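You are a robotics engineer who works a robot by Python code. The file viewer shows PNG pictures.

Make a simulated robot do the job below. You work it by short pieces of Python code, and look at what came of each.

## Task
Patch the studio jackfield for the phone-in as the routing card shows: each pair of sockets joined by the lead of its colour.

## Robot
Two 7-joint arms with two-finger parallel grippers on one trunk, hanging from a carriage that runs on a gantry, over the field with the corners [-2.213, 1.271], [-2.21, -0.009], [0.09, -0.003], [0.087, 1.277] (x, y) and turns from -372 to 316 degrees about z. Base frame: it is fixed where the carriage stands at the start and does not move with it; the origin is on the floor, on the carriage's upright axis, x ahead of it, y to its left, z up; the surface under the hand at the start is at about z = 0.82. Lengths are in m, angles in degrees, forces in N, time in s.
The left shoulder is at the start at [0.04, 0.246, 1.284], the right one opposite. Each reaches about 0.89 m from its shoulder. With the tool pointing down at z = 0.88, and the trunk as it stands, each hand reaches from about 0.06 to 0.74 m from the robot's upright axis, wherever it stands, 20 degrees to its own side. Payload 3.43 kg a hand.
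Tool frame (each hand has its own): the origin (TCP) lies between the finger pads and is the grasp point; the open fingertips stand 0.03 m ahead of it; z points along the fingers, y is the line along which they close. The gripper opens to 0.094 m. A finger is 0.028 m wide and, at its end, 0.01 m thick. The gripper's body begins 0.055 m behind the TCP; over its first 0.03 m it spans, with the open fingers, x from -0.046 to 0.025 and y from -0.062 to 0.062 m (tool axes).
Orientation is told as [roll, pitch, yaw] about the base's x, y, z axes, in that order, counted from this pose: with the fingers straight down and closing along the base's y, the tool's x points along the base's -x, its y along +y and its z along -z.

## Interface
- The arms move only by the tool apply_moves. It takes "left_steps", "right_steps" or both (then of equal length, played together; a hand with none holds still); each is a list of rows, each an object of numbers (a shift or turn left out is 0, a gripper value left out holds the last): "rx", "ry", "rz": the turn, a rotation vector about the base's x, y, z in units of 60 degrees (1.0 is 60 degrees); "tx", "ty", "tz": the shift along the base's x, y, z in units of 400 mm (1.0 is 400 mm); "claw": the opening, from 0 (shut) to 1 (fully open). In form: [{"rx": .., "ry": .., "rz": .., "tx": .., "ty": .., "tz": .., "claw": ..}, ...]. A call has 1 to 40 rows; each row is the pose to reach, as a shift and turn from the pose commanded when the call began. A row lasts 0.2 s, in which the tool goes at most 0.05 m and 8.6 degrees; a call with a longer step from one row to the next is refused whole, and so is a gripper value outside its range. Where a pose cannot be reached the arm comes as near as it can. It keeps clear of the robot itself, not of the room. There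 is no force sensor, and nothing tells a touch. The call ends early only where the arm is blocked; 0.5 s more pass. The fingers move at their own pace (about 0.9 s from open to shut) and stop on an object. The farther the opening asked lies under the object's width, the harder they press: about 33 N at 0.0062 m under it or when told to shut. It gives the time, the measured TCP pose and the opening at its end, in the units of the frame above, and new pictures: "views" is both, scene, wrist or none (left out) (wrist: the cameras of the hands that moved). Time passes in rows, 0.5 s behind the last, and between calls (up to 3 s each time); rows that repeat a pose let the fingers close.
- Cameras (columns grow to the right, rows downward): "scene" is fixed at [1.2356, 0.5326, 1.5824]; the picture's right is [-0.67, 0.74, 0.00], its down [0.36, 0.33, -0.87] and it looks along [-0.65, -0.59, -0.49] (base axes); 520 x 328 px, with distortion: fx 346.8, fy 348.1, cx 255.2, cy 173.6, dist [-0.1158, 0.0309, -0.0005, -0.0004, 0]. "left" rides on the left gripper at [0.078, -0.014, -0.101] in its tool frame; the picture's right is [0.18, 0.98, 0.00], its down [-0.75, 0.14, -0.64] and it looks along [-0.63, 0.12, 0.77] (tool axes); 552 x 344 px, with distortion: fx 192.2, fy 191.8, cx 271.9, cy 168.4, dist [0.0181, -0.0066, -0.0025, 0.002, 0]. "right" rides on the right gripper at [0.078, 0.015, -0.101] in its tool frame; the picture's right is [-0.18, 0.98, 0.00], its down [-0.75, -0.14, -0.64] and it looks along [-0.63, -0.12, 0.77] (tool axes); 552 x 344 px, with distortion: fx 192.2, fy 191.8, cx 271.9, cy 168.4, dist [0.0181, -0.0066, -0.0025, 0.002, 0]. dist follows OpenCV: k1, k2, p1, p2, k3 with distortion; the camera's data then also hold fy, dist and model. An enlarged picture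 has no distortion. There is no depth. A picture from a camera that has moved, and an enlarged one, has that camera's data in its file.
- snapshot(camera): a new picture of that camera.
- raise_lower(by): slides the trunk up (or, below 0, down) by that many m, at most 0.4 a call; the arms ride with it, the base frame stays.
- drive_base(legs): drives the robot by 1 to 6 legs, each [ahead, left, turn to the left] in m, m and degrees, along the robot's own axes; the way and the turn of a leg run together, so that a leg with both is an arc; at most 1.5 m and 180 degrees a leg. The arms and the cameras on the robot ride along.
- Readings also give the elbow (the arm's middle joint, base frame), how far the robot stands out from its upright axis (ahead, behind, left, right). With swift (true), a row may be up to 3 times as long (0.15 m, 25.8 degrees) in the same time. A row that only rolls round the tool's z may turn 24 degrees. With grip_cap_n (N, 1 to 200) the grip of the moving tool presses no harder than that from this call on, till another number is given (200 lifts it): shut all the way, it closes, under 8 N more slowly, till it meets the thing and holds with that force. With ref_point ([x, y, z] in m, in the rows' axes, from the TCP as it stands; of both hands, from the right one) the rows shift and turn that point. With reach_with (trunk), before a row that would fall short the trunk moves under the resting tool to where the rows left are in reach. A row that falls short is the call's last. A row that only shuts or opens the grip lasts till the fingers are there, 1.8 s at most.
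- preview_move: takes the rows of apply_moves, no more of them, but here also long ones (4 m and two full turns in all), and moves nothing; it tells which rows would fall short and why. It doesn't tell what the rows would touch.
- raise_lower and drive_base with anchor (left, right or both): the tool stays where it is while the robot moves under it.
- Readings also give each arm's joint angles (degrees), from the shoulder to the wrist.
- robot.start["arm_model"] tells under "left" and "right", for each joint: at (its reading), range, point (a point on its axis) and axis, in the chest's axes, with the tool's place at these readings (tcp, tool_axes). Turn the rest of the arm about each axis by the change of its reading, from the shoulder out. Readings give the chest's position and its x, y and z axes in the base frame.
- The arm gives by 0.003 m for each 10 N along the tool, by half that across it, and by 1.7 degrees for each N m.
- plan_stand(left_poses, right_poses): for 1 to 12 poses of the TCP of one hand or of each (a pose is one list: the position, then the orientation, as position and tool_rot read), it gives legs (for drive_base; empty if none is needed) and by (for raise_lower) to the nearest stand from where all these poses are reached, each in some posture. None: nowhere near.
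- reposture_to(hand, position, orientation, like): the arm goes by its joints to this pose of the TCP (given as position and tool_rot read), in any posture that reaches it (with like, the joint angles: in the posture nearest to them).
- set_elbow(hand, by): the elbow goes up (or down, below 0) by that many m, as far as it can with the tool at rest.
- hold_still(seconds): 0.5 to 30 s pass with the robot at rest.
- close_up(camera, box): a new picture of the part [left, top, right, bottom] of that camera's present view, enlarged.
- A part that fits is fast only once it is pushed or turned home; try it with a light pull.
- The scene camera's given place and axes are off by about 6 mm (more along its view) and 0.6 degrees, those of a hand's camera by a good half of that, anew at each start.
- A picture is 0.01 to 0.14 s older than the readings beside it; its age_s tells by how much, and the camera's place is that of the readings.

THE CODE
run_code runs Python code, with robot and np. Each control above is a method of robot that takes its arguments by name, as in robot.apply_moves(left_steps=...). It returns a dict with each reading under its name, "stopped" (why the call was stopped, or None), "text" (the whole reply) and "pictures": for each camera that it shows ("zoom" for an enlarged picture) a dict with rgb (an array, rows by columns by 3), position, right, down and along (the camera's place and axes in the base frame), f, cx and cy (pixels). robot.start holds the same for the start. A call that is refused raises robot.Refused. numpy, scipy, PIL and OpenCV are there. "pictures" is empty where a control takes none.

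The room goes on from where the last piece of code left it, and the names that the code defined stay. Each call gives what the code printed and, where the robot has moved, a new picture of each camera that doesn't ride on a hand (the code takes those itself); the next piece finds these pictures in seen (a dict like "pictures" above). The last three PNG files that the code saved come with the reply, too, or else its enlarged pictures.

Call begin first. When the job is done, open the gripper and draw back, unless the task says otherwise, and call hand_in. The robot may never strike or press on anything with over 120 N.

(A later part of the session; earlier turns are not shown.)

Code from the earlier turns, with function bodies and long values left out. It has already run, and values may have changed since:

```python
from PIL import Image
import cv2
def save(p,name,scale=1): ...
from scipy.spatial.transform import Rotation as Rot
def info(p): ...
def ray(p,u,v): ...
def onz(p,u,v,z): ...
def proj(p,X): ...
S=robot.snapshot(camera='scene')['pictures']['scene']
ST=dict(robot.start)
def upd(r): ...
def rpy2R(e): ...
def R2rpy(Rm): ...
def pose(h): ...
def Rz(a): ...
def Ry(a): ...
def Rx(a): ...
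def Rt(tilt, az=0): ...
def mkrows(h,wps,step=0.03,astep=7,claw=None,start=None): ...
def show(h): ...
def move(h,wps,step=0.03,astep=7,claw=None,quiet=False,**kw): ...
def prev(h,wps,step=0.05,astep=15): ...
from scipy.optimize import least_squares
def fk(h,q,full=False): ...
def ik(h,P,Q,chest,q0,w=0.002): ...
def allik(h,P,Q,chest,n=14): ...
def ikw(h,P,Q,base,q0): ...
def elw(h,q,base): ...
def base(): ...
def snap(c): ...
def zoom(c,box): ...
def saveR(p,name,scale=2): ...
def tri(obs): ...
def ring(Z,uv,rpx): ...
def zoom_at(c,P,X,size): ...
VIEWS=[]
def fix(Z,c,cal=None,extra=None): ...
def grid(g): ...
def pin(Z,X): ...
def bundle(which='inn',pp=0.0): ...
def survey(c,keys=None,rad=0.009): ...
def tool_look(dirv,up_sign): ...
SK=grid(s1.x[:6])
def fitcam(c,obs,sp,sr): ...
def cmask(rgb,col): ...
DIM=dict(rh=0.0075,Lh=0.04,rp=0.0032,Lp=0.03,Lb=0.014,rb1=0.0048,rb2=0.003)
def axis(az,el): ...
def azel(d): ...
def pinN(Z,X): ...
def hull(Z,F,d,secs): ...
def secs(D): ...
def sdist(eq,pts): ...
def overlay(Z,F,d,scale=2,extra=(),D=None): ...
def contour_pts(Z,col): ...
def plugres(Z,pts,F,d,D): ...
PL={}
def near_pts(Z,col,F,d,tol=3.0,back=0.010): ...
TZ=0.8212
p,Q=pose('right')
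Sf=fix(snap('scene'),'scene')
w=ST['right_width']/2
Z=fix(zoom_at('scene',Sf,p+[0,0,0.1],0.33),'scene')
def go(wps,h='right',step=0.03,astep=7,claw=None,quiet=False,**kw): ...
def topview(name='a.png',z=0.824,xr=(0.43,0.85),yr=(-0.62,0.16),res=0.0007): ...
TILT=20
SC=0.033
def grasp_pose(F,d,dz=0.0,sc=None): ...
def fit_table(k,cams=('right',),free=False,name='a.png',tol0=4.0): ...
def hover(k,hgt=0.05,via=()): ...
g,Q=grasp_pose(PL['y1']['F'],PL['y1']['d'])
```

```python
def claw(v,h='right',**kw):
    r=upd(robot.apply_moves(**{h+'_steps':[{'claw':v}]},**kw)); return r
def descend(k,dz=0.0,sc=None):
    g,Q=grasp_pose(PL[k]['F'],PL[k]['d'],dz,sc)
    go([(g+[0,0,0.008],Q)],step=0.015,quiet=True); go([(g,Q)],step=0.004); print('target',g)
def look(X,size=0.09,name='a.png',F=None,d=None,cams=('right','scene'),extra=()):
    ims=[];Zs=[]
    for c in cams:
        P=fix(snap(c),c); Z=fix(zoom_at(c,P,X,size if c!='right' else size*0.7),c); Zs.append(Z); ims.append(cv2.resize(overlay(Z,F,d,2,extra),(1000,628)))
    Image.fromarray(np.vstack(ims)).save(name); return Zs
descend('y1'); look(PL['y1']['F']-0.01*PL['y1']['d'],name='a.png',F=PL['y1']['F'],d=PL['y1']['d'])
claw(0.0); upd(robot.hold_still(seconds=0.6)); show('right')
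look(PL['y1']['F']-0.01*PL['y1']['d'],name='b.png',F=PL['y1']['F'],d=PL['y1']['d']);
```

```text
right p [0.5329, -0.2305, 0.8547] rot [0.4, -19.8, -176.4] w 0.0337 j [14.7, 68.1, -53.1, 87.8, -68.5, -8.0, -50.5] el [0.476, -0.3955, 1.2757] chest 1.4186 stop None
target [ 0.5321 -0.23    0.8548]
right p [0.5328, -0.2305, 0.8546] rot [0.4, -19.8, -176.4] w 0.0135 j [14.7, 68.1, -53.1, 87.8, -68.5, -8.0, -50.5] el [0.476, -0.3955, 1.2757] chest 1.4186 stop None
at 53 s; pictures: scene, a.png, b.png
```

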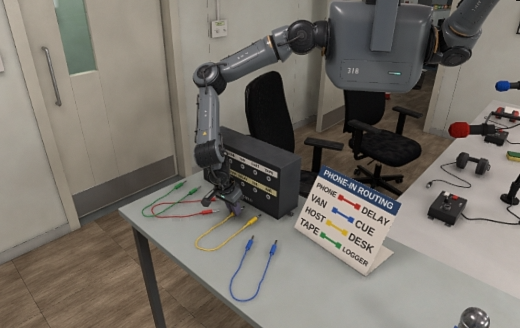

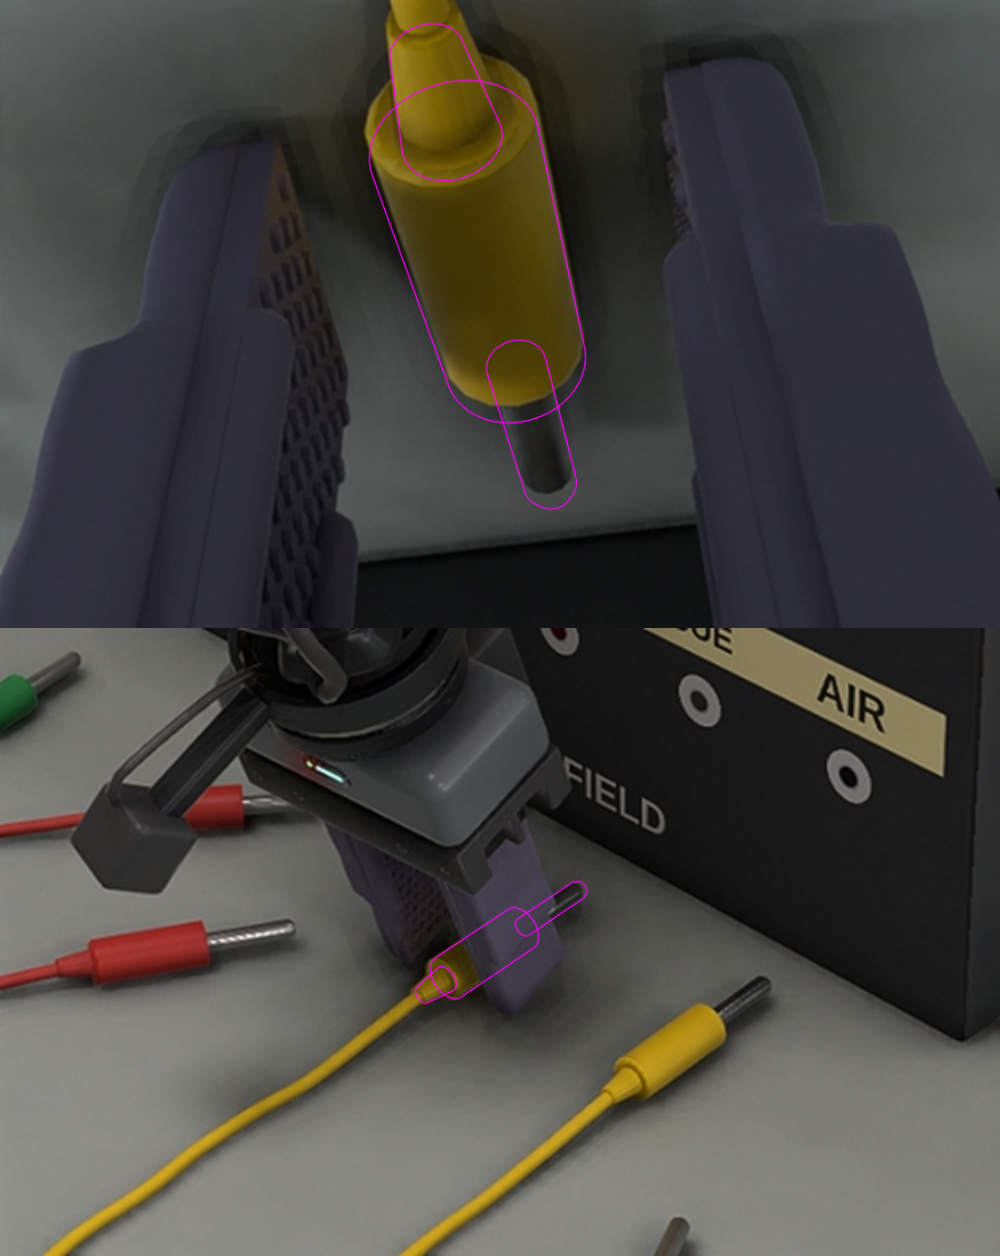

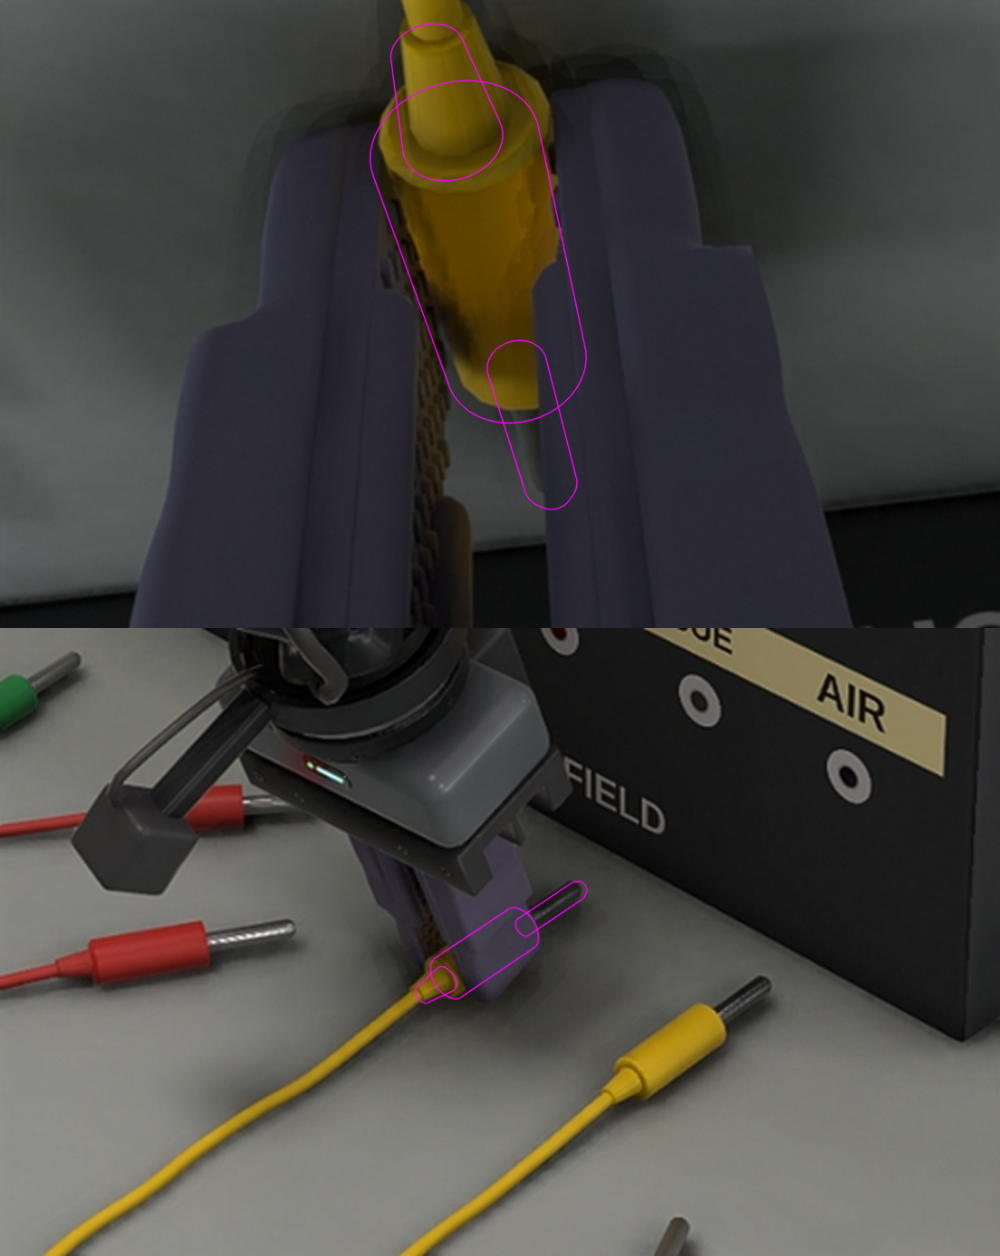

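```python
BOX=[235,95,325,175]
Zc0=zoom('right',BOX)
p,Q=pose('right'); g0=p.copy()
go([(p+[0,0,0.025],Q),(p+[0.055,0.022,0.025],Rt(20,0))],step=0.012); upd(robot.hold_still(seconds=0.5))
Zc1=zoom('right',BOX)
Image.fromarray(np.hstack([Zc0['rgb'],Zc1['rgb']]).astype(np.uint8)).save('a.png'); print(info(Zc0),Zc0['rgb'].shape)
p,Q=pose('right'); go([([p[0],p[1],g0[2]+0.0005],Q)],step=0.008)
claw(0.36); upd(robot.hold_still(seconds=0.5))
Zc2=zoom('right',BOX); saveR(Zc2,'b.png',2)
```

```text
right p [0.5886, -0.2078, 0.8798] rot [0.1, -20.0, 179.9] w 0.0133 j [23.4, 64.2, -51.5, 79.0, -76.8, -6.2, -50.9] el [0.4907, -0.3686, 1.2685] chest 1.4186 stop None
{'position': array([ 0.6417, -0.2381,  0.9241]), 'right': array([-0.1103, -0.9916,  0.0675]), 'down': array([-0.4994,  0.114 ,  0.8588]), 'along': array([-0.8594,  0.0611, -0.5078]), 'f': 835.2, 'cx': 241.2, 'cy': 317.8, 'age_s': 0.103} (347, 552, 3)
right p [0.5887, -0.208, 0.8554] rot [0.1, -20.0, 179.9] w 0.0133 j [23.5, 61.4, -52.7, 74.3, -74.8, -7.0, -53.5] el [0.495, -0.3605, 1.2564] chest 1.4187 stop None
at 58 s; pictures: scene, a.png, b.png
```

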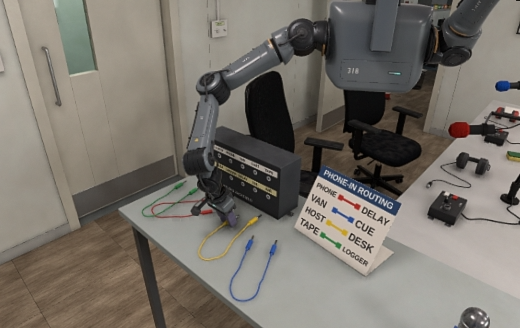

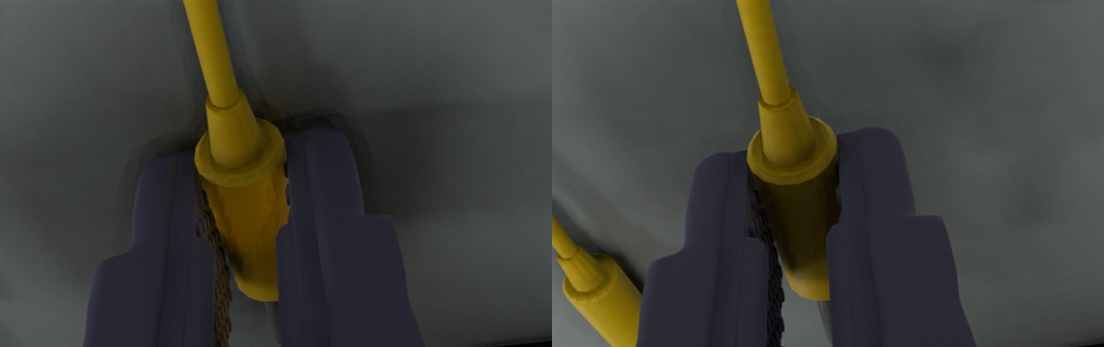

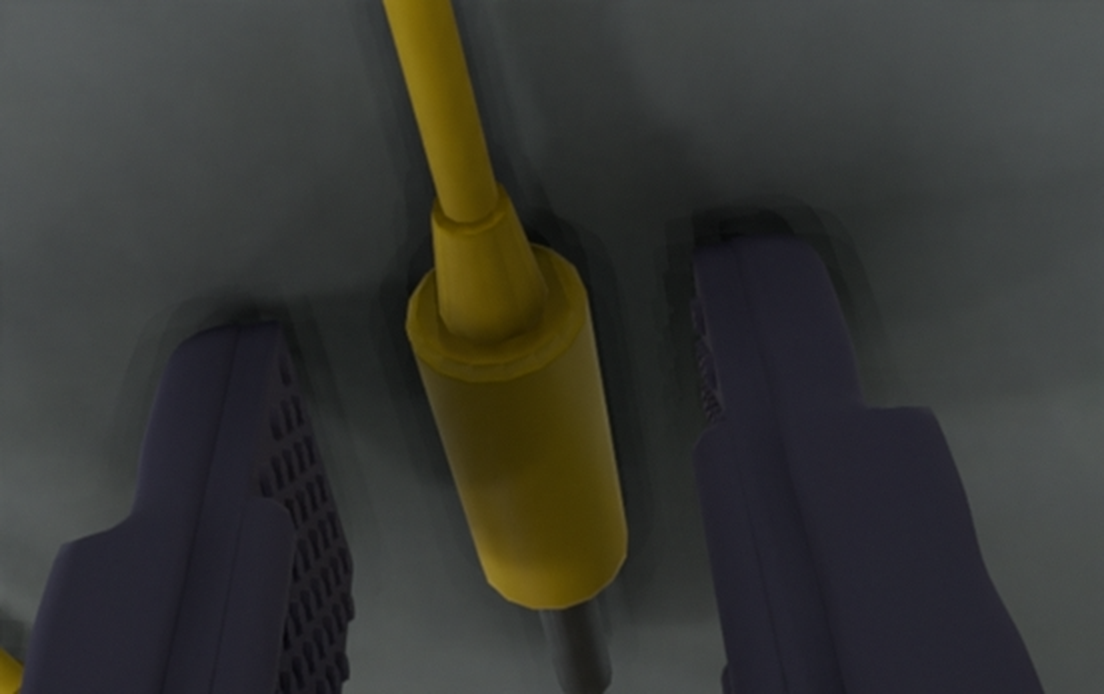

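```python
def locate(keys=None,verbose=True):
    P=snap('right'); Pf=fix(P,'right'); ob=[]
    for k in keys or SK:
        Z=zoom_at('right',Pf,SK[k],0.045)
        if Z is None: continue
        uv,dep=pin(fix(Z,'right'),SK[k]); b=ring(Z,uv,0.009/dep*Z['f'])
        if b and b['d']*dep/Z['f']<0.004: ob.append((k,info(Z),b['inn']))
    def res(x):
        r=[]
        for k,Z,uv in ob:
            u,d=pin(fix(Z,'right',None,x),SK[k]); r+=list((u-uv)*d/Z['f']*1000/0.06)
        return np.r_[r,x[:3]/0.7,x[3:]/0.08]
    s=least_squares(res,np.zeros(6),loss='soft_l1',f_scale=2)
    if verbose: print('locate',[o[0] for o in ob],s.x.round(2),'rms',(np.sqrt(np.mean(s.fun[:-6]**2))*0.06).round(3) if ob else None)
    return Pf,s.x,len(ob)
p,Q=pose('right'); c=p+Q@np.array([0.014,0,0.03]); F=np.array([c[0]-SC,c[1],0.828]); d=axis(0,0)
MV=[]
for wp in [None,(p+[0,0,0.025],Q),(p+[-0.02,-0.01,0.07],Rt(15,0)),(p+[-0.06,-0.03,0.11],Rt(0,0))]:
    if wp: go([wp],step=0.015,quiet=True); upd(robot.hold_still(seconds=0.6))
    Pf,ex,n=locate()
    MV.append(fix(zoom_at('right',Pf,F-0.01*d,0.07),'right',None,ex))
for tol in (3,1.5,0.8):
    pts=[near_pts(Z,'yellow',F,d,tol,0.009)[::3] for Z in MV]
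    def un(x):
        D=dict(DIM); D.update(rh=x[5]/1000,Lh=x[6]/1000,rb1=x[7]/1000,rb2=x[8]/1000); return x[:3]/1000,axis(x[3],x[4]),D
    def res(x):
        F_,d_,D=un(x); return np.concatenate([plugres(Z,q,F_,d_,D)/0.15 for Z,q in zip(MV,pts)])
    s=least_squares(res,np.r_[F*1000,azel(d),DIM['rh']*1000,DIM['Lh']*1000,DIM['rb1']*1000,DIM['rb2']*1000],loss='soft_l1'); F,d,D=un(s.x); DIM.update(D); print(s.x,np.median(np.abs(s.fun)))
Image.fromarray(np.vstack([np.hstack([cv2.resize(overlay(Z,F,d,2),(700,440)) for Z in MV[i:i+2]]) for i in (0,2)])).save('a.png')
```

```text
locate ['B2'] [-0.18  0.33 -0.74  0.03 -0.04 -0.03] rms 0.003
locate ['B1', 'B2', 'T2'] [-0.06 -0.23  0.58 -0.08 -0.01 -0.02] rms 0.022
locate ['B1', 'B2', 'T2', 'B3', 'B5'] [ 1.15  0.12  0.1   0.07 -0.02 -0.02] rms 0.015
locate ['B1', 'B2', 'T2', 'B3'] [ 0.53  0.39 -0.41 -0.01 -0.05  0.08] rms 0.012
[ 557.0222 -210.2183  829.3763   -0.3164    1.3217    7.5222   37.1897    4.5555    3.3623] 0.9131462529315775
[ 557.0359 -210.2247  829.3859   -0.398     1.2237    7.5188   37.2038    4.6203    3.1621] 1.062122950221291
[ 557.0377 -210.2236  829.3824   -0.407     1.1851    7.5177   37.205     4.6067    3.1994] 1.0817000657394753
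at 63 s; pictures: scene, a.png
```

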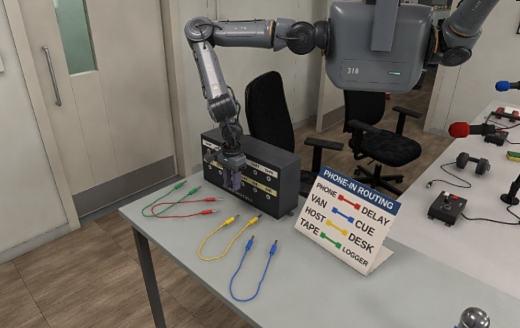

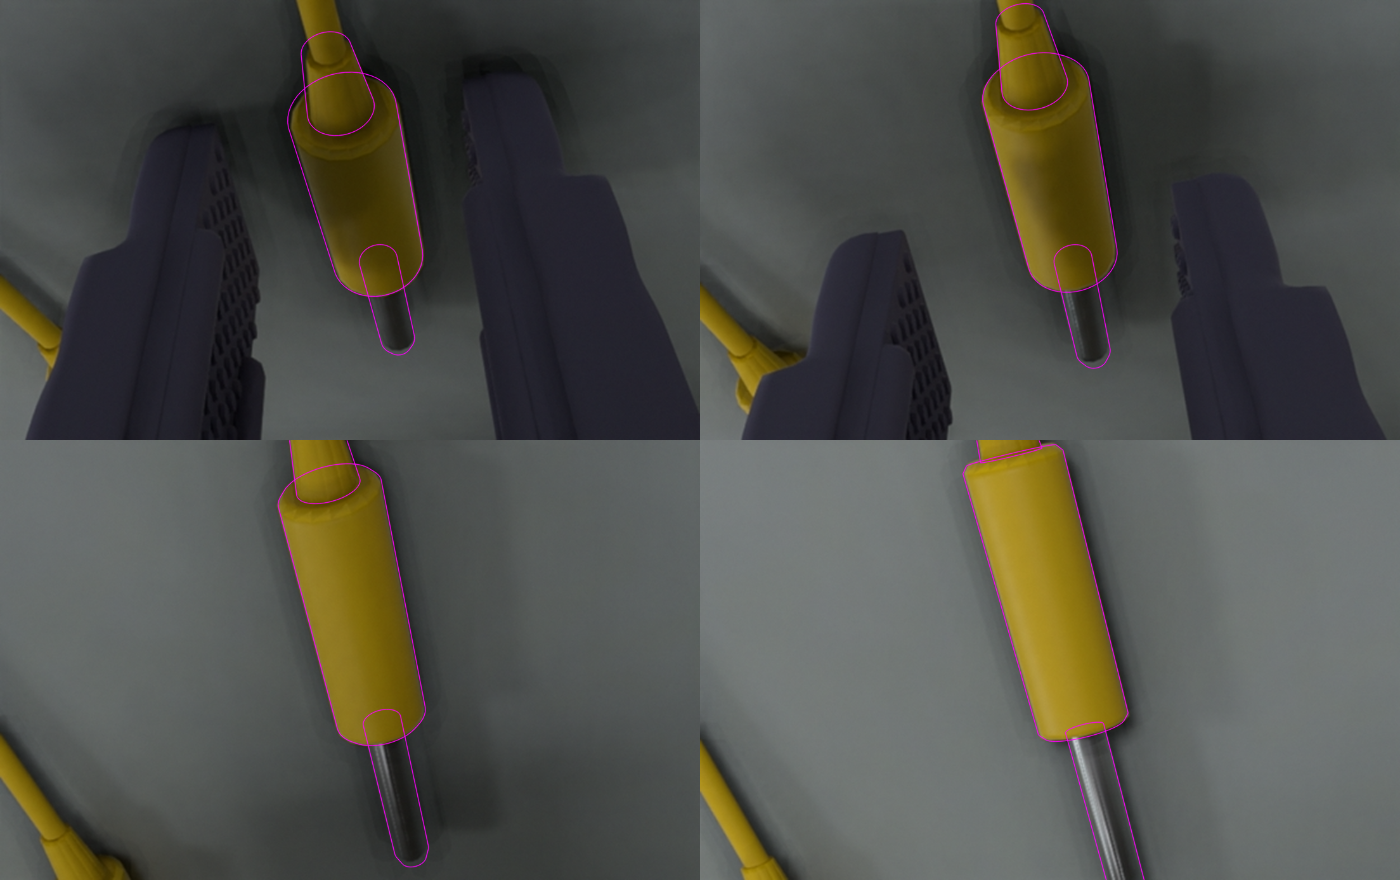

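```python
def shifted(Z,t):
    o=dict(Z); o['position']=Z['position']+t/1000; return o
x=np.r_[F*1000,azel(d)[0],DIM['rh']*1000,DIM['Lh']*1000,DIM['rb1']*1000,DIM['rb2']*1000,np.zeros(12)]
def un(x):
    D=dict(DIM); D.update(rh=x[4]/1000,Lh=x[5]/1000,rb1=x[6]/1000,rb2=x[7]/1000); return x[:3]/1000,axis(x[3],0),D,[shifted(Z,x[8+3*i:11+3*i]) for i,Z in enumerate(MV)]
for tol in (3,1.5,0.8):
    F,d,D,Zs=un(x); pts=[near_pts(Z,'yellow',F,d,tol,0.009)[::3] for Z in Zs]
    def res(x):
        F_,d_,D,Zs=un(x); return np.r_[np.concatenate([plugres(Z,q,F_,d_,D)/0.15 for Z,q in zip(Zs,pts)]),x[8:]/0.3]
    s=least_squares(res,x,loss='soft_l1'); x=s.x; F,d,D,Zs=un(x); DIM.update(D); print(x[:8],x[8:].reshape(4,3).round(2).tolist(),np.median(np.abs(s.fun)))
Image.fromarray(np.vstack([np.hstack([cv2.resize(overlay(Z,F,d,2),(700,440)) for Z in Zs[i:i+2]]) for i in (0,2)])).save('a.png')
PL['y1'].update(F=F,d=d)
```

```text
[ 557.9939 -210.3533  830.3621   -0.5867    7.4444   37.0953    4.6135    3.1085] [[-0.1, 0.24, 0.23], [-1.16, -0.16, -0.55], [0.11, -0.15, -0.2], [0.73, 0.1, 0.43]] 0.33157806935825584
[ 557.9731 -210.3516  830.3417   -0.587     7.4459   37.0914    4.6322    3.0738] [[-0.08, 0.23, 0.24], [-1.19, -0.16, -0.57], [0.09, -0.16, -0.21], [0.71, 0.1, 0.43]] 0.3288817899194025
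[ 557.9731 -210.3516  830.3417   -0.587     7.4459   37.0914    4.6322    3.0738] [[-0.08, 0.23, 0.24], [-1.19, -0.16, -0.57], [0.09, -0.16, -0.21], [0.71, 0.1, 0.43]] 0.3288818998457566
at 63 s; pictures: a.png
```

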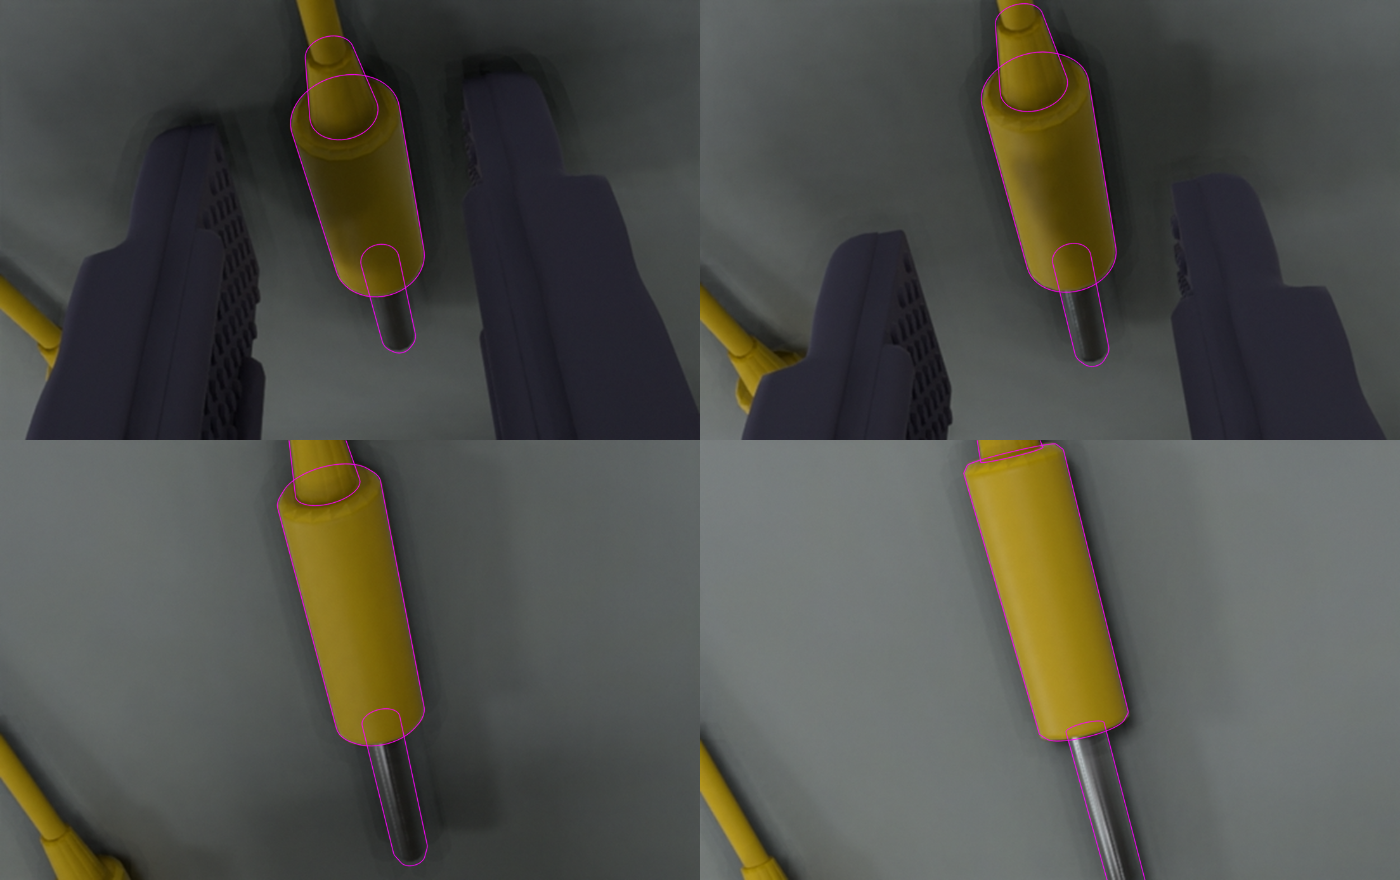

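```python
def bright(Z,g=0.6):
    o=dict(Z); o['rgb']=(255*(np.asarray(Z['rgb']).astype(float)/255)**g).astype(np.uint8); return o
Z=Zs[0]; im=overlay(bright(Z),F,d,3)
for q in contour_pts(Z,'yellow')[::2]: cv2.circle(im,tuple(((q+.5)*3-.5).round().astype(int).tolist()),1,(0,255,255),-1)
Image.fromarray(im[:800,400:1300]).save('a.png'); print(info(Z))
```

```text
{'position': array([ 0.6966, -0.2219,  0.921 ]), 'right': array([-0.1772, -0.9818,  0.0676]), 'down': array([-0.4881,  0.1473,  0.8603]), 'along': array([-0.8546,  0.1195, -0.5053]), 'f': 788.7, 'cx': 265.5, 'cy': 246.1, 'age_s': 0.116}
at 63 s; pictures: a.png
```

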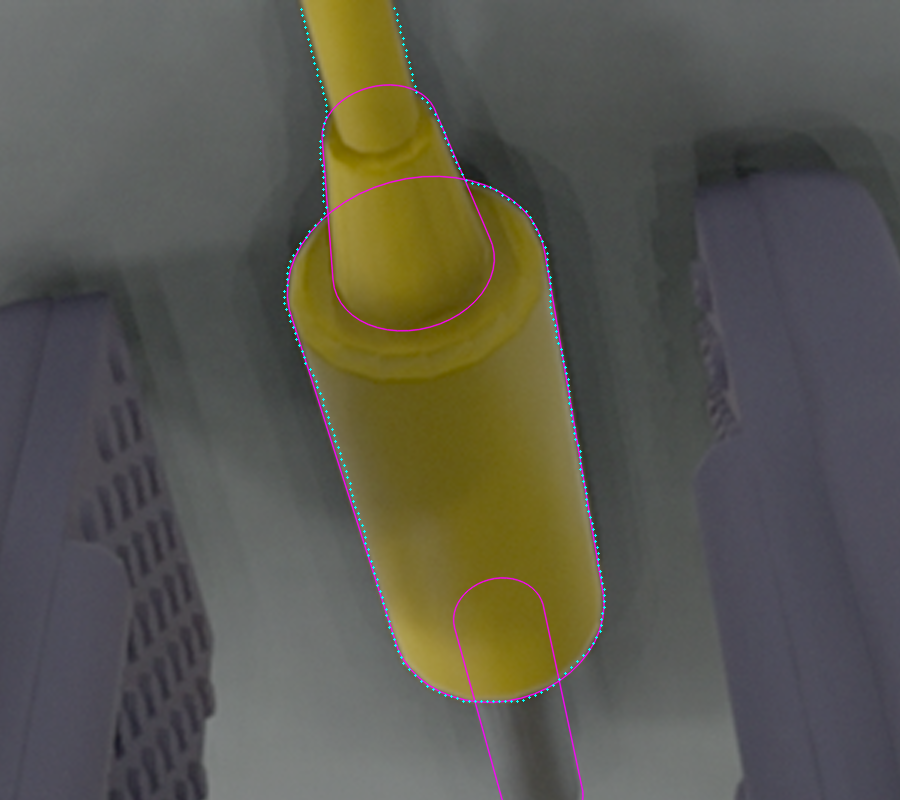

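```python
DIM['rp']=0.0031; DIM['Lp']=0.0297; DIM['rb2']=0.0031
g,Q=grasp_pose(PL['r1']['F'],PL['r1']['d'])
hover('r1',0.035,[(g+[0.02,0,0.09],Q)]); fit_table('r1',('right','scene'))
```

```text
right p [0.5433, -0.3669, 0.8889] rot [-0.2, -19.9, 141.0] w 0.0344 j [1.9, 90.1, -62.7, 87.9, -35.0, 20.9, -17.9] el [0.4624, -0.4471, 1.3893] chest 1.4187 stop None
r1 F [ 0.5177 -0.3513  0.8287] az,el [-39.5   0. ] moved mm [ 0.8 -0.8 -0. ] med 0.62 [171, 76]
at 66 s; pictures: scene, a.png
```

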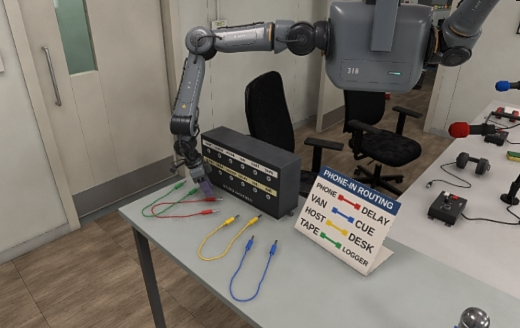

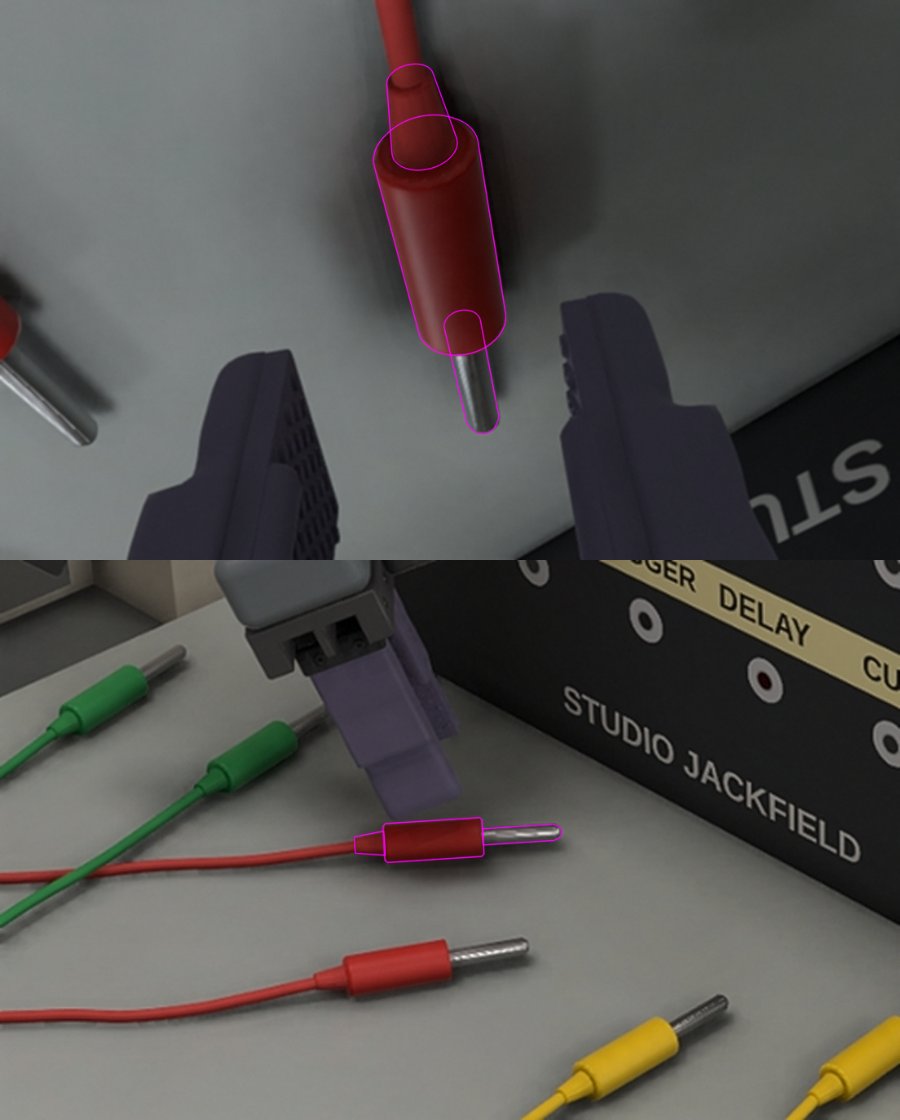

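```python
_cm=cmask
def cmask(rgb,col):
    m=_cm(rgb,col)
    if col=='blue':
        a=cv2.GaussianBlur(np.asarray(rgb).astype(np.float32),(0,0),0.7); m&=a[...,1]>a[...,0]+2
    return m
HB=[235,103,335,183]
def Cm(Z): return np.stack([Z['right'],Z['down'],Z['along']],1)
HELD={}
def held_world(Zf): C=Cm(Zf); return Zf['position']+C@HELD['Fc'],C@HELD['dc']
def fit_hand(col,F,d,closed,sig=(3,3,3,3,0.3),tols=(3,1.5,0.7),name=None,store=True,Z=None):
    # sig: along, side, up (mm), yaw, pitch (deg)
    Z=Z or fix(zoom('right',HB),'right')
    if F is None: F,d=held_world(Z)
    p,Q=pose('right'); e2=Q[:,1]-d*(Q[:,1]@d); e2/=np.linalg.norm(e2); e3=np.cross(d,e2); e3*=np.sign(e3[2])
    a=cv2.GaussianBlur(np.asarray(Z['rgb']).astype(np.float32),(0,0),1.0)
    fm=cv2.dilate(((a[...,0]>=a[...,1]-1)&(a[...,2]-a[...,1]>5)&(a[...,2]>=a[...,0])).astype(np.uint8),np.ones((9,9),np.uint8))
    def un(x):
        dd=d+e2*np.radians(x[3])+e3*np.radians(x[4]); dd/=np.linalg.norm(dd)
        return F-0.02*d+(d*x[0]+e2*x[1]+e3*x[2])/1000+0.02*dd,dd
    x=np.zeros(5)
    for tol in tols:
        F_,d_=un(x); pts=near_pts(Z,col,F_,d_,tol,0.009)
        pts=pts[fm[pts[:,1].round().astype(int),pts[:,0].round().astype(int)]==0]
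        if closed:
            A_=pin(Z,F_)[0]; B_=pin(Z,F_-d_*DIM['Lh'])[0]; t=((pts-A_)@(B_-A_))/((B_-A_)@(B_-A_)); pts=pts[(t>0.97)|(t<-0.12)]
        s=least_squares(lambda x:np.r_[plugres(Z,pts,*un(x),DIM)/0.25,x/np.array(sig)],x,loss='cauchy',f_scale=1.0); x=s.x
    F_,d_=un(x); C=Cm(Z)
    if store: HELD.update(Fc=C.T@(F_-Z['position']),dc=C.T@d_,col=col)
    print('fit',x.round(2),'n',len(pts),'med mm',(np.median(np.abs(s.fun[:-5]))*0.25).round(3),'tool F',(Q.T@(F_-p)*1000).round(1),'d',(Q.T@d_).round(3),'world z %.4f'%F_[2])
    im=overlay(bright(Z),F_,d_,2)
    for q in pts[::2]: cv2.circle(im,tuple(((q+.5)*2-.5).round().astype(int).tolist()),1,(0,255,255),-1)
    im=im[:,250:850]
    if name: Image.fromarray(im).save(name)
    return im
def grasp(k,dz=0.0,lift=0.03,sc=None):
    descend(k,dz,sc); upd(robot.hold_still(seconds=0.5)); col=PL[k]['col']
    i1=fit_hand(col,PL[k]['F'],PL[k]['d'],False)
    claw(0.0); upd(robot.hold_still(seconds=0.6)); print('width',ST['right_width'])
    i2=fit_hand(col,None,None,True,(0.3,2,0.4,2,0.4),(2,1.0,0.6))
    p,Q=pose('right'); go([(p+[0,0,lift],Q)],step=0.01,quiet=True); upd(robot.hold_still(seconds=0.5))
    i3=fit_hand(col,None,None,True,(0.3,0.5,0.4,0.5,0.7),(1.5,0.8,0.6))
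    Image.fromarray(np.hstack([i1,i2,i3])).save('a.png')
grasp('r1')
```

```text
right p [0.5379, -0.3676, 0.8535] rot [0.3, -19.9, 140.4] w 0.0344 j [1.9, 84.2, -62.9, 81.9, -35.8, 19.9, -20.2] el [0.4637, -0.4422, 1.3546] chest 1.4186 stop None
target [ 0.541  -0.3704  0.8548]
fit [-0.56 -0.56 -0.21  0.77  0.7 ] n 433 med mm 0.145 tool F [-15.5  -0.5  32.1] d [-0.944  0.013  0.329] world z 0.8287
width 0.0134
fit [ 0.01  1.69  0.33 -0.25 -0.43] n 123 med mm 0.062 tool F [-17.1   2.   31.8] d [-0.943  0.012  0.334] world z 0.8296
fit [ 0.65  0.04 -0.69 -0.22 -0.1 ] n 116 med mm 0.084 tool F [-17.8   2.2  34.2] d [-0.942  0.007  0.336] world z 0.8581
at 71 s; pictures: scene, a.png
```

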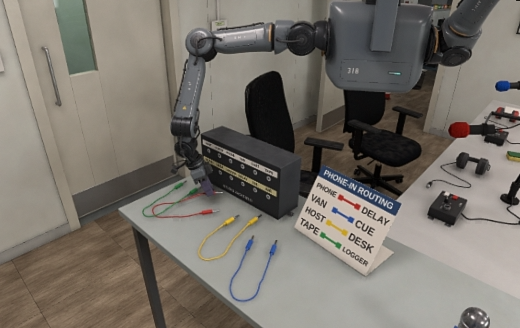

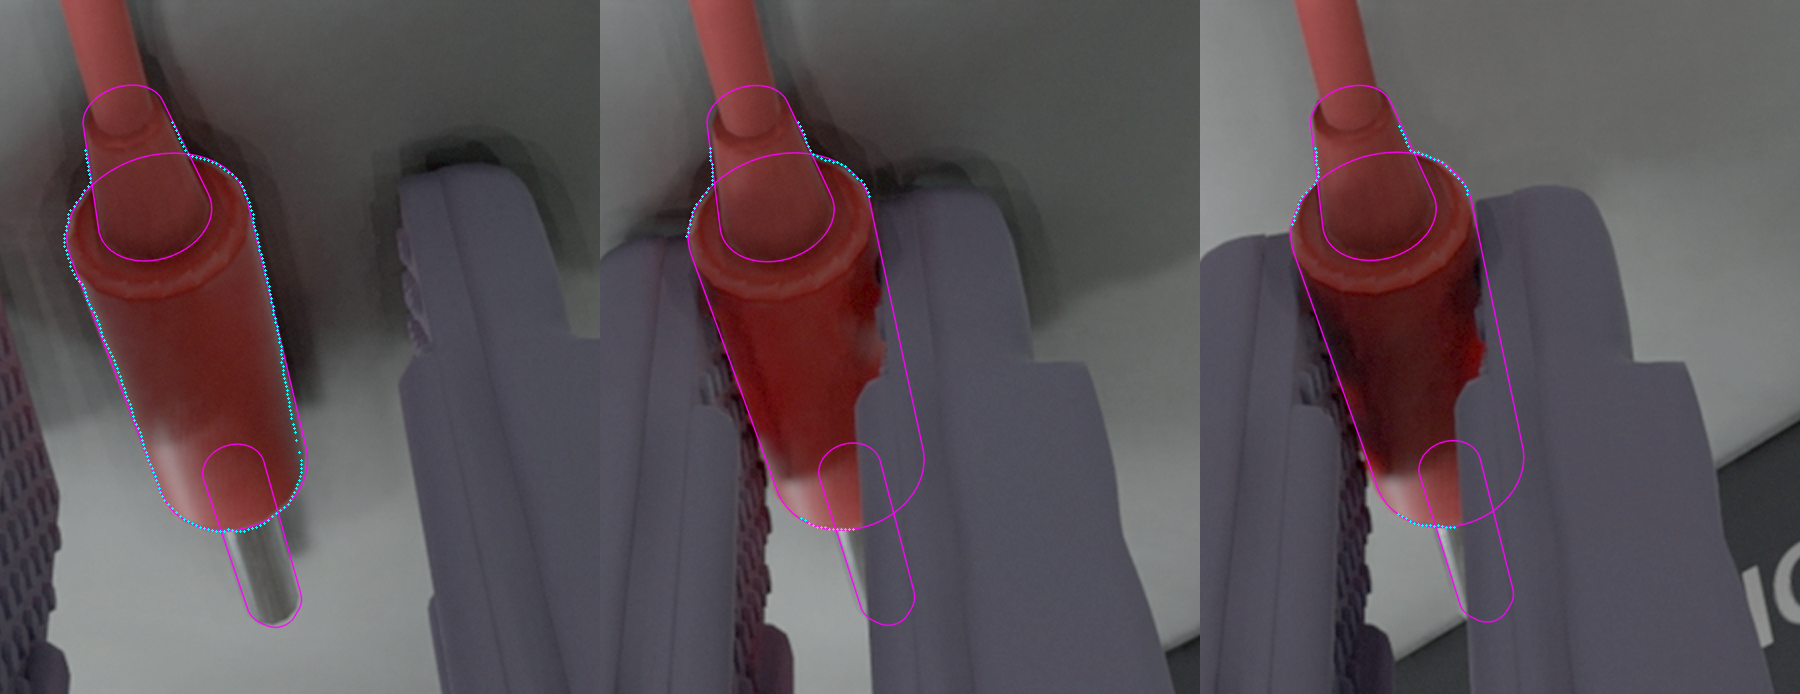

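```python
for c,P,ps in VIEWS:
    if c=='right': p,Q=ps; print((Q.T@(P['position']-p)*1000).round(1),np.degrees(Rot.from_matrix(Q.T@Cm(P)).as_rotvec()).round(2))
for i in range(3):
    r=upd(robot.hold_still(seconds=0.5)); P=snap('right'); print(ST['right_position'],ST['right_tool_rot'],P['position'])
```

```text
[  77.2   14.5 -100.7] [-29.02 -34.88  95.9 ]
[  77.7   14.3 -102.8] [-28.83 -34.86  96.09]
[  77.5   15.7 -102.7] [-29.05 -34.73  96.09]
[  78.1   14.8 -102.2] [-29.12 -34.98  96.04]
[  77.3   14.8 -101.4] [-28.78 -34.96  96.02]
[  77.3   14.8 -101.7] [-28.93 -34.95  96.08]
[  78.1   15.  -102.2] [-29.07 -34.97  96.12]
[  76.4   14.4 -102.7] [-29.1  -34.73  96.07]
[  77.    17.2 -101.5] [-29.01 -34.85  96.04]
[  77.1   14.  -102.3] [-29.12 -34.86  96.15]
[  76.    14.5 -102.5] [-28.96 -34.92  96.06]
[  76.5   15.  -100.5] [-29.1  -35.01  96.  ]
[  76.7   14.6 -103. ] [-28.87 -34.67  96.02]
[  77.1   16.1 -100.8] [-29.04 -34.99  96.12]
[  78.3   14.2 -100.8] [-29.02 -34.88  96.11]
[  75.7   15.4 -102.3] [-28.91 -34.95  96.01]
[  77.3   14.1 -102.1] [-29.1  -34.98  95.95]
[0.5393, -0.3678, 0.884] [0.2, -20.3, 140.3] [ 0.6116 -0.4485  0.952 ]
[0.5392, -0.3678, 0.884] [0.2, -20.3, 140.3] [ 0.6116 -0.4485  0.952 ]
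[0.5392, -0.3679, 0.884] [0.3, -20.3, 140.3] [ 0.6116 -0.4485  0.9521]
at 73 s; pictures: scene
```

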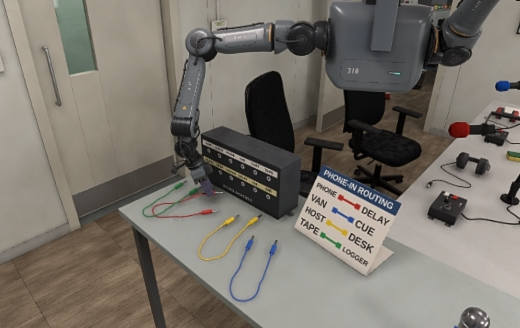

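```python
NRM=axis(0.06,0)
def state(rings=True,verbose=True):
    if rings: Pf,ex,n=locate(verbose=verbose); Zf=fix(Pf,'right',np.zeros(6),ex)
    else: ex=np.zeros(6); Zf=fix(snap('right'),'right')
    F,d=held_world(Zf); return F,d,ex
def err(k,F,d):
    tip=F+d*DIM['Lp']; e=(tip-SK[k])*1000
    print('%s: tip gap %.1f  dy %.2f dz %.2f | face gap %.1f dy %.2f dz %.2f | az,el'%(k,*e,*((F-SK[k])*1000)),np.round(azel(d),2)); return e
def aim_pose(k,F,d,gap,roll=0,off=(0,0)):
    p,Q=pose('right'); ax=np.cross(d,NRM); Rd=Rot.from_rotvec(ax/np.linalg.norm(ax)*np.arccos(np.clip(d@NRM,-1,1))).as_matrix()
    y=Rd@Q[:,1]; cur=np.degrees(np.arctan2(-y[2],-y[1])); Rd=Rx(roll-cur)@Rd
    tip=F+d*DIM['Lp']; tt=SK[k]-NRM*gap+np.array([0,off[0],off[1]])
    return tt+Rd@(p-tip),Rd@Q
def rest(): upd(robot.hold_still(seconds=0.5))
F,d,ex=state(False)
p,Q=pose('right'); pa,Qa=aim_pose('B4',F,d,0.025)
go([(p+[0.0,0.01,0.035],Q),(pa+[0.01,0,0],Qa),(pa,Qa)],step=0.015,astep=5); rest()
i3=fit_hand('red',None,None,True,(0.3,0.5,0.4,0.5,0.7),(1.5,0.8,0.6))
F,d,ex=state(); err('B4',F,d)
def look2(k,F,d,ex,name='b.png'):
    Z1=fix(zoom('right',HB),'right',None,ex); Sf=fix(S,'scene'); Z2=fix(zoom_at('scene',Sf,(SK[k]+F)/2,0.08),'scene')
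    a=overlay(bright(Z1),F,d,2,[SK[k]])[:,250:850]; b=overlay(bright(Z2),F,d,2,[SK[k]]); b=cv2.resize(b,(int(b.shape[1]*a.shape[0]/b.shape[0]),a.shape[0]))
    Image.fromarray(np.hstack([a,b])).save(name); return Z1,Z2
look2('B4',F,d,ex); saveR(snap('right'),'a.png')
```

```text
right p [0.5286, -0.2693, 0.9277] rot [0.3, -19.5, 179.8] w 0.0131 j [10.9, 83.5, -51.5, 101.7, -64.7, 0.3, -42.7] el [0.4696, -0.4342, 1.359] chest 1.4186 stop None
fit [-0.09 -0.34 -0.49 -0.75  1.36] n 125 med mm 0.058 tool F [-17.7  -1.   34. ] d [-0.95  -0.007  0.313] world z 0.9015
locate ['B1', 'B2', 'T2', 'B3', 'B6'] [-0.27 -0.52  0.64 -0.04 -0.03  0.07] rms 0.02
B4: tip gap 24.6  dy 1.75 dz 1.67 | face gap 54.3 dy 1.49 dz 0.97 | az,el [-0.5   1.34]
at 76 s; pictures: scene, b.png, a.png
```

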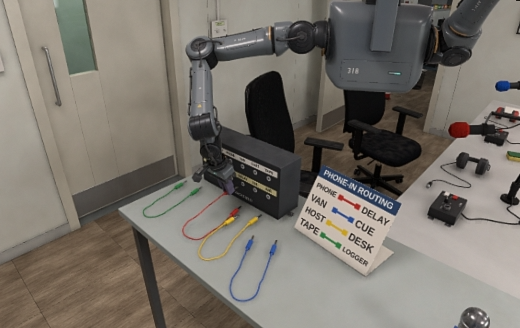

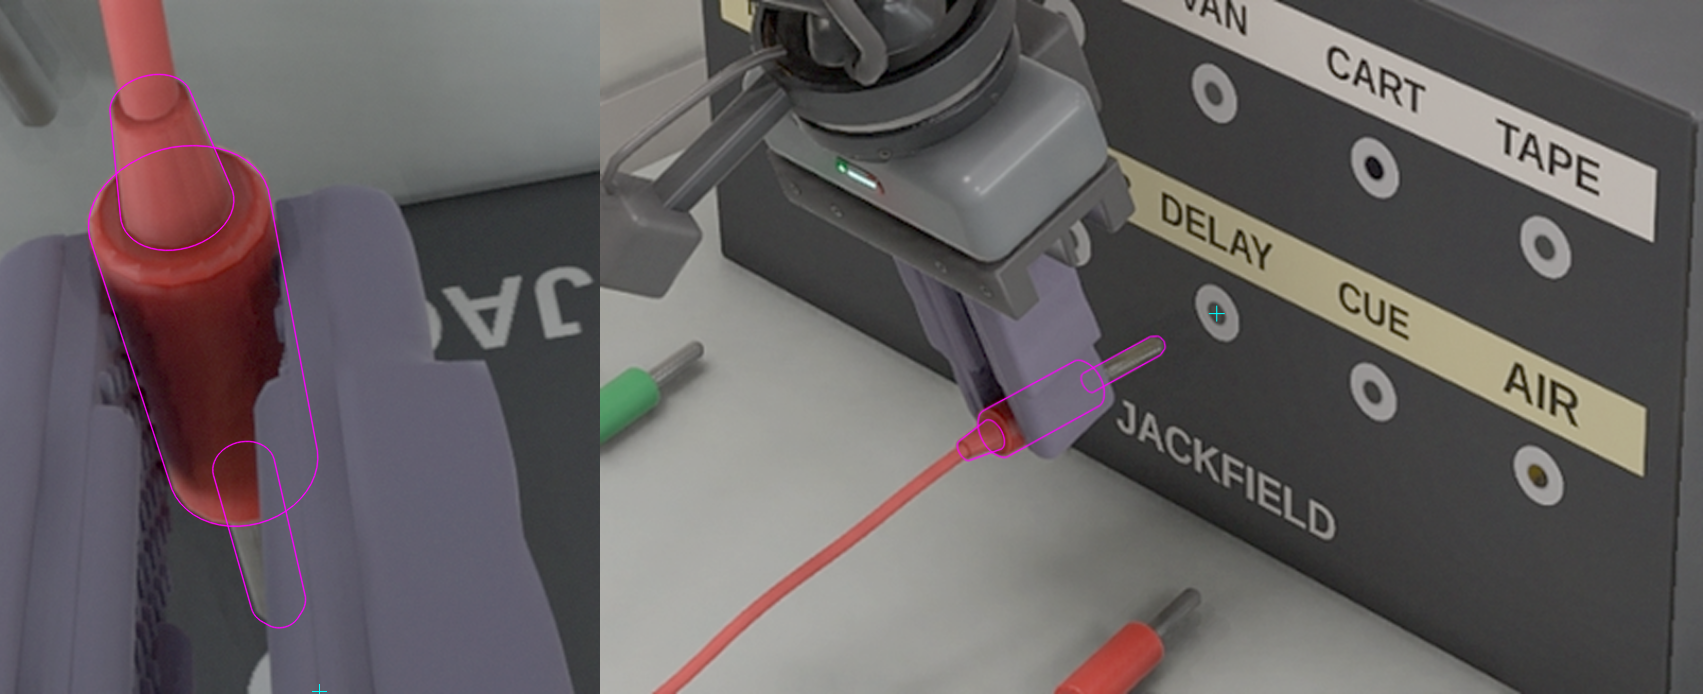

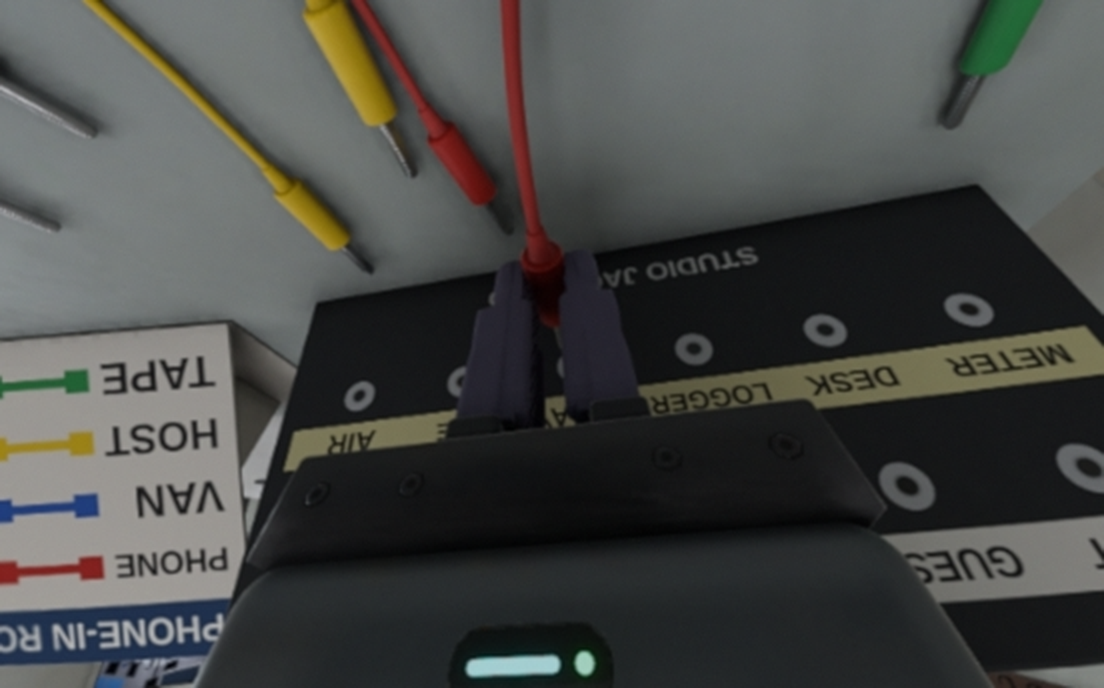

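```python
topview('a.png'); saveR(zoom('scene',[135,160,290,290]),'b.png',2)
```

```text
at 76 s; pictures: a.png, b.png
```

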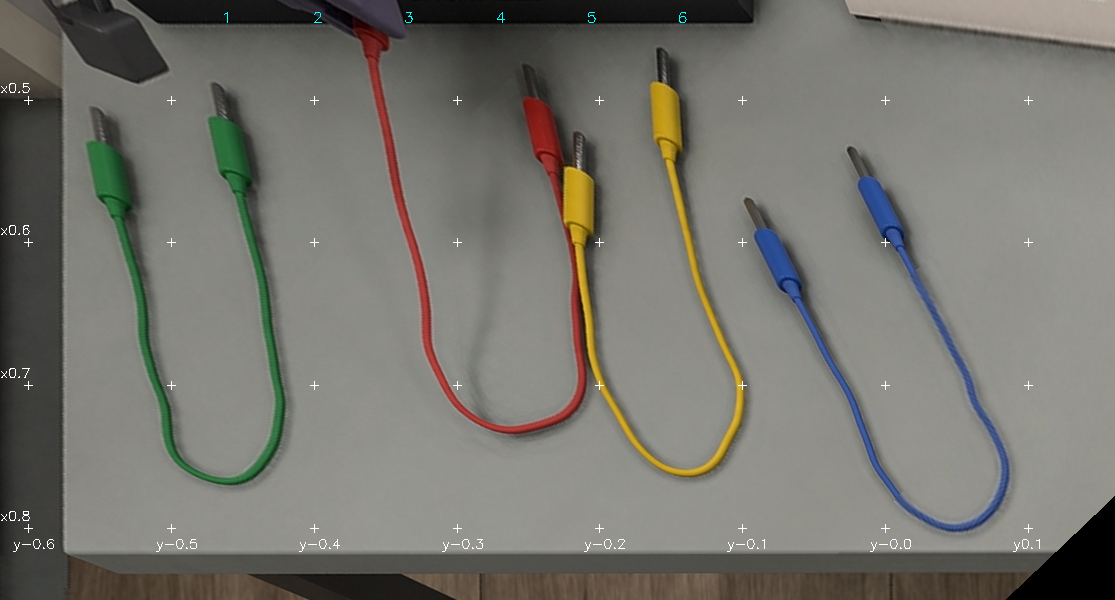

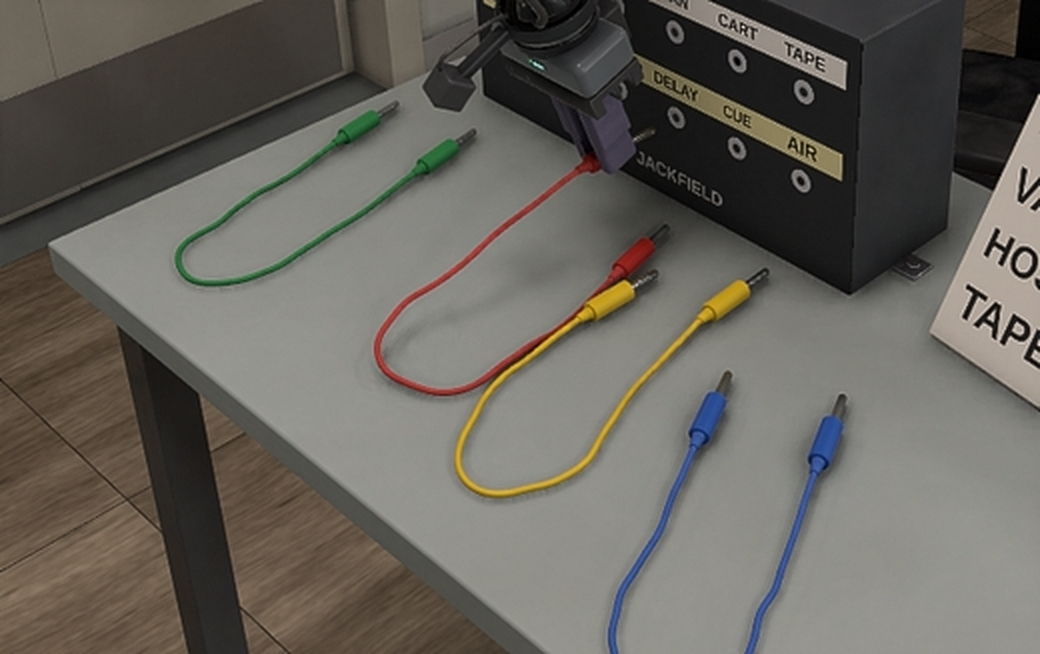

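```python
def align(k,gap,roll=0,off=(0,0),refit=True,name='b.png'):
    global F,d,ex
    pa,Qa=aim_pose(k,F,d,gap,roll,off); go([(pa,Qa)],step=0.006,astep=3,quiet=True); rest()
    if refit: fit_hand(HELD['col'],None,None,True,(0.2,0.5,0.4,0.5,0.7),(1.5,0.8,0.6))
    F,d,ex=state(); e=err(k,F,d); look2(k,F,d,ex,name); return e
align('B4',0.005)
```

```text
fit [-0.11 -0.12 -0.11 -0.16  0.47] n 128 med mm 0.111 tool F [-17.9  -0.6  31.8] d [-0.952 -0.01   0.306] world z 0.9020
locate ['B1', 'B2', 'T2', 'B3', 'B5', 'B6'] [-0.1  -0.34 -0.68 -0.   -0.03  0.06] rms 0.024
B4: tip gap 5.3  dy 0.52 dz 0.28 | face gap 35.0 dy 0.46 dz 0.14 | az,el [-0.12  0.28]
at 78 s; pictures: scene, b.png
```

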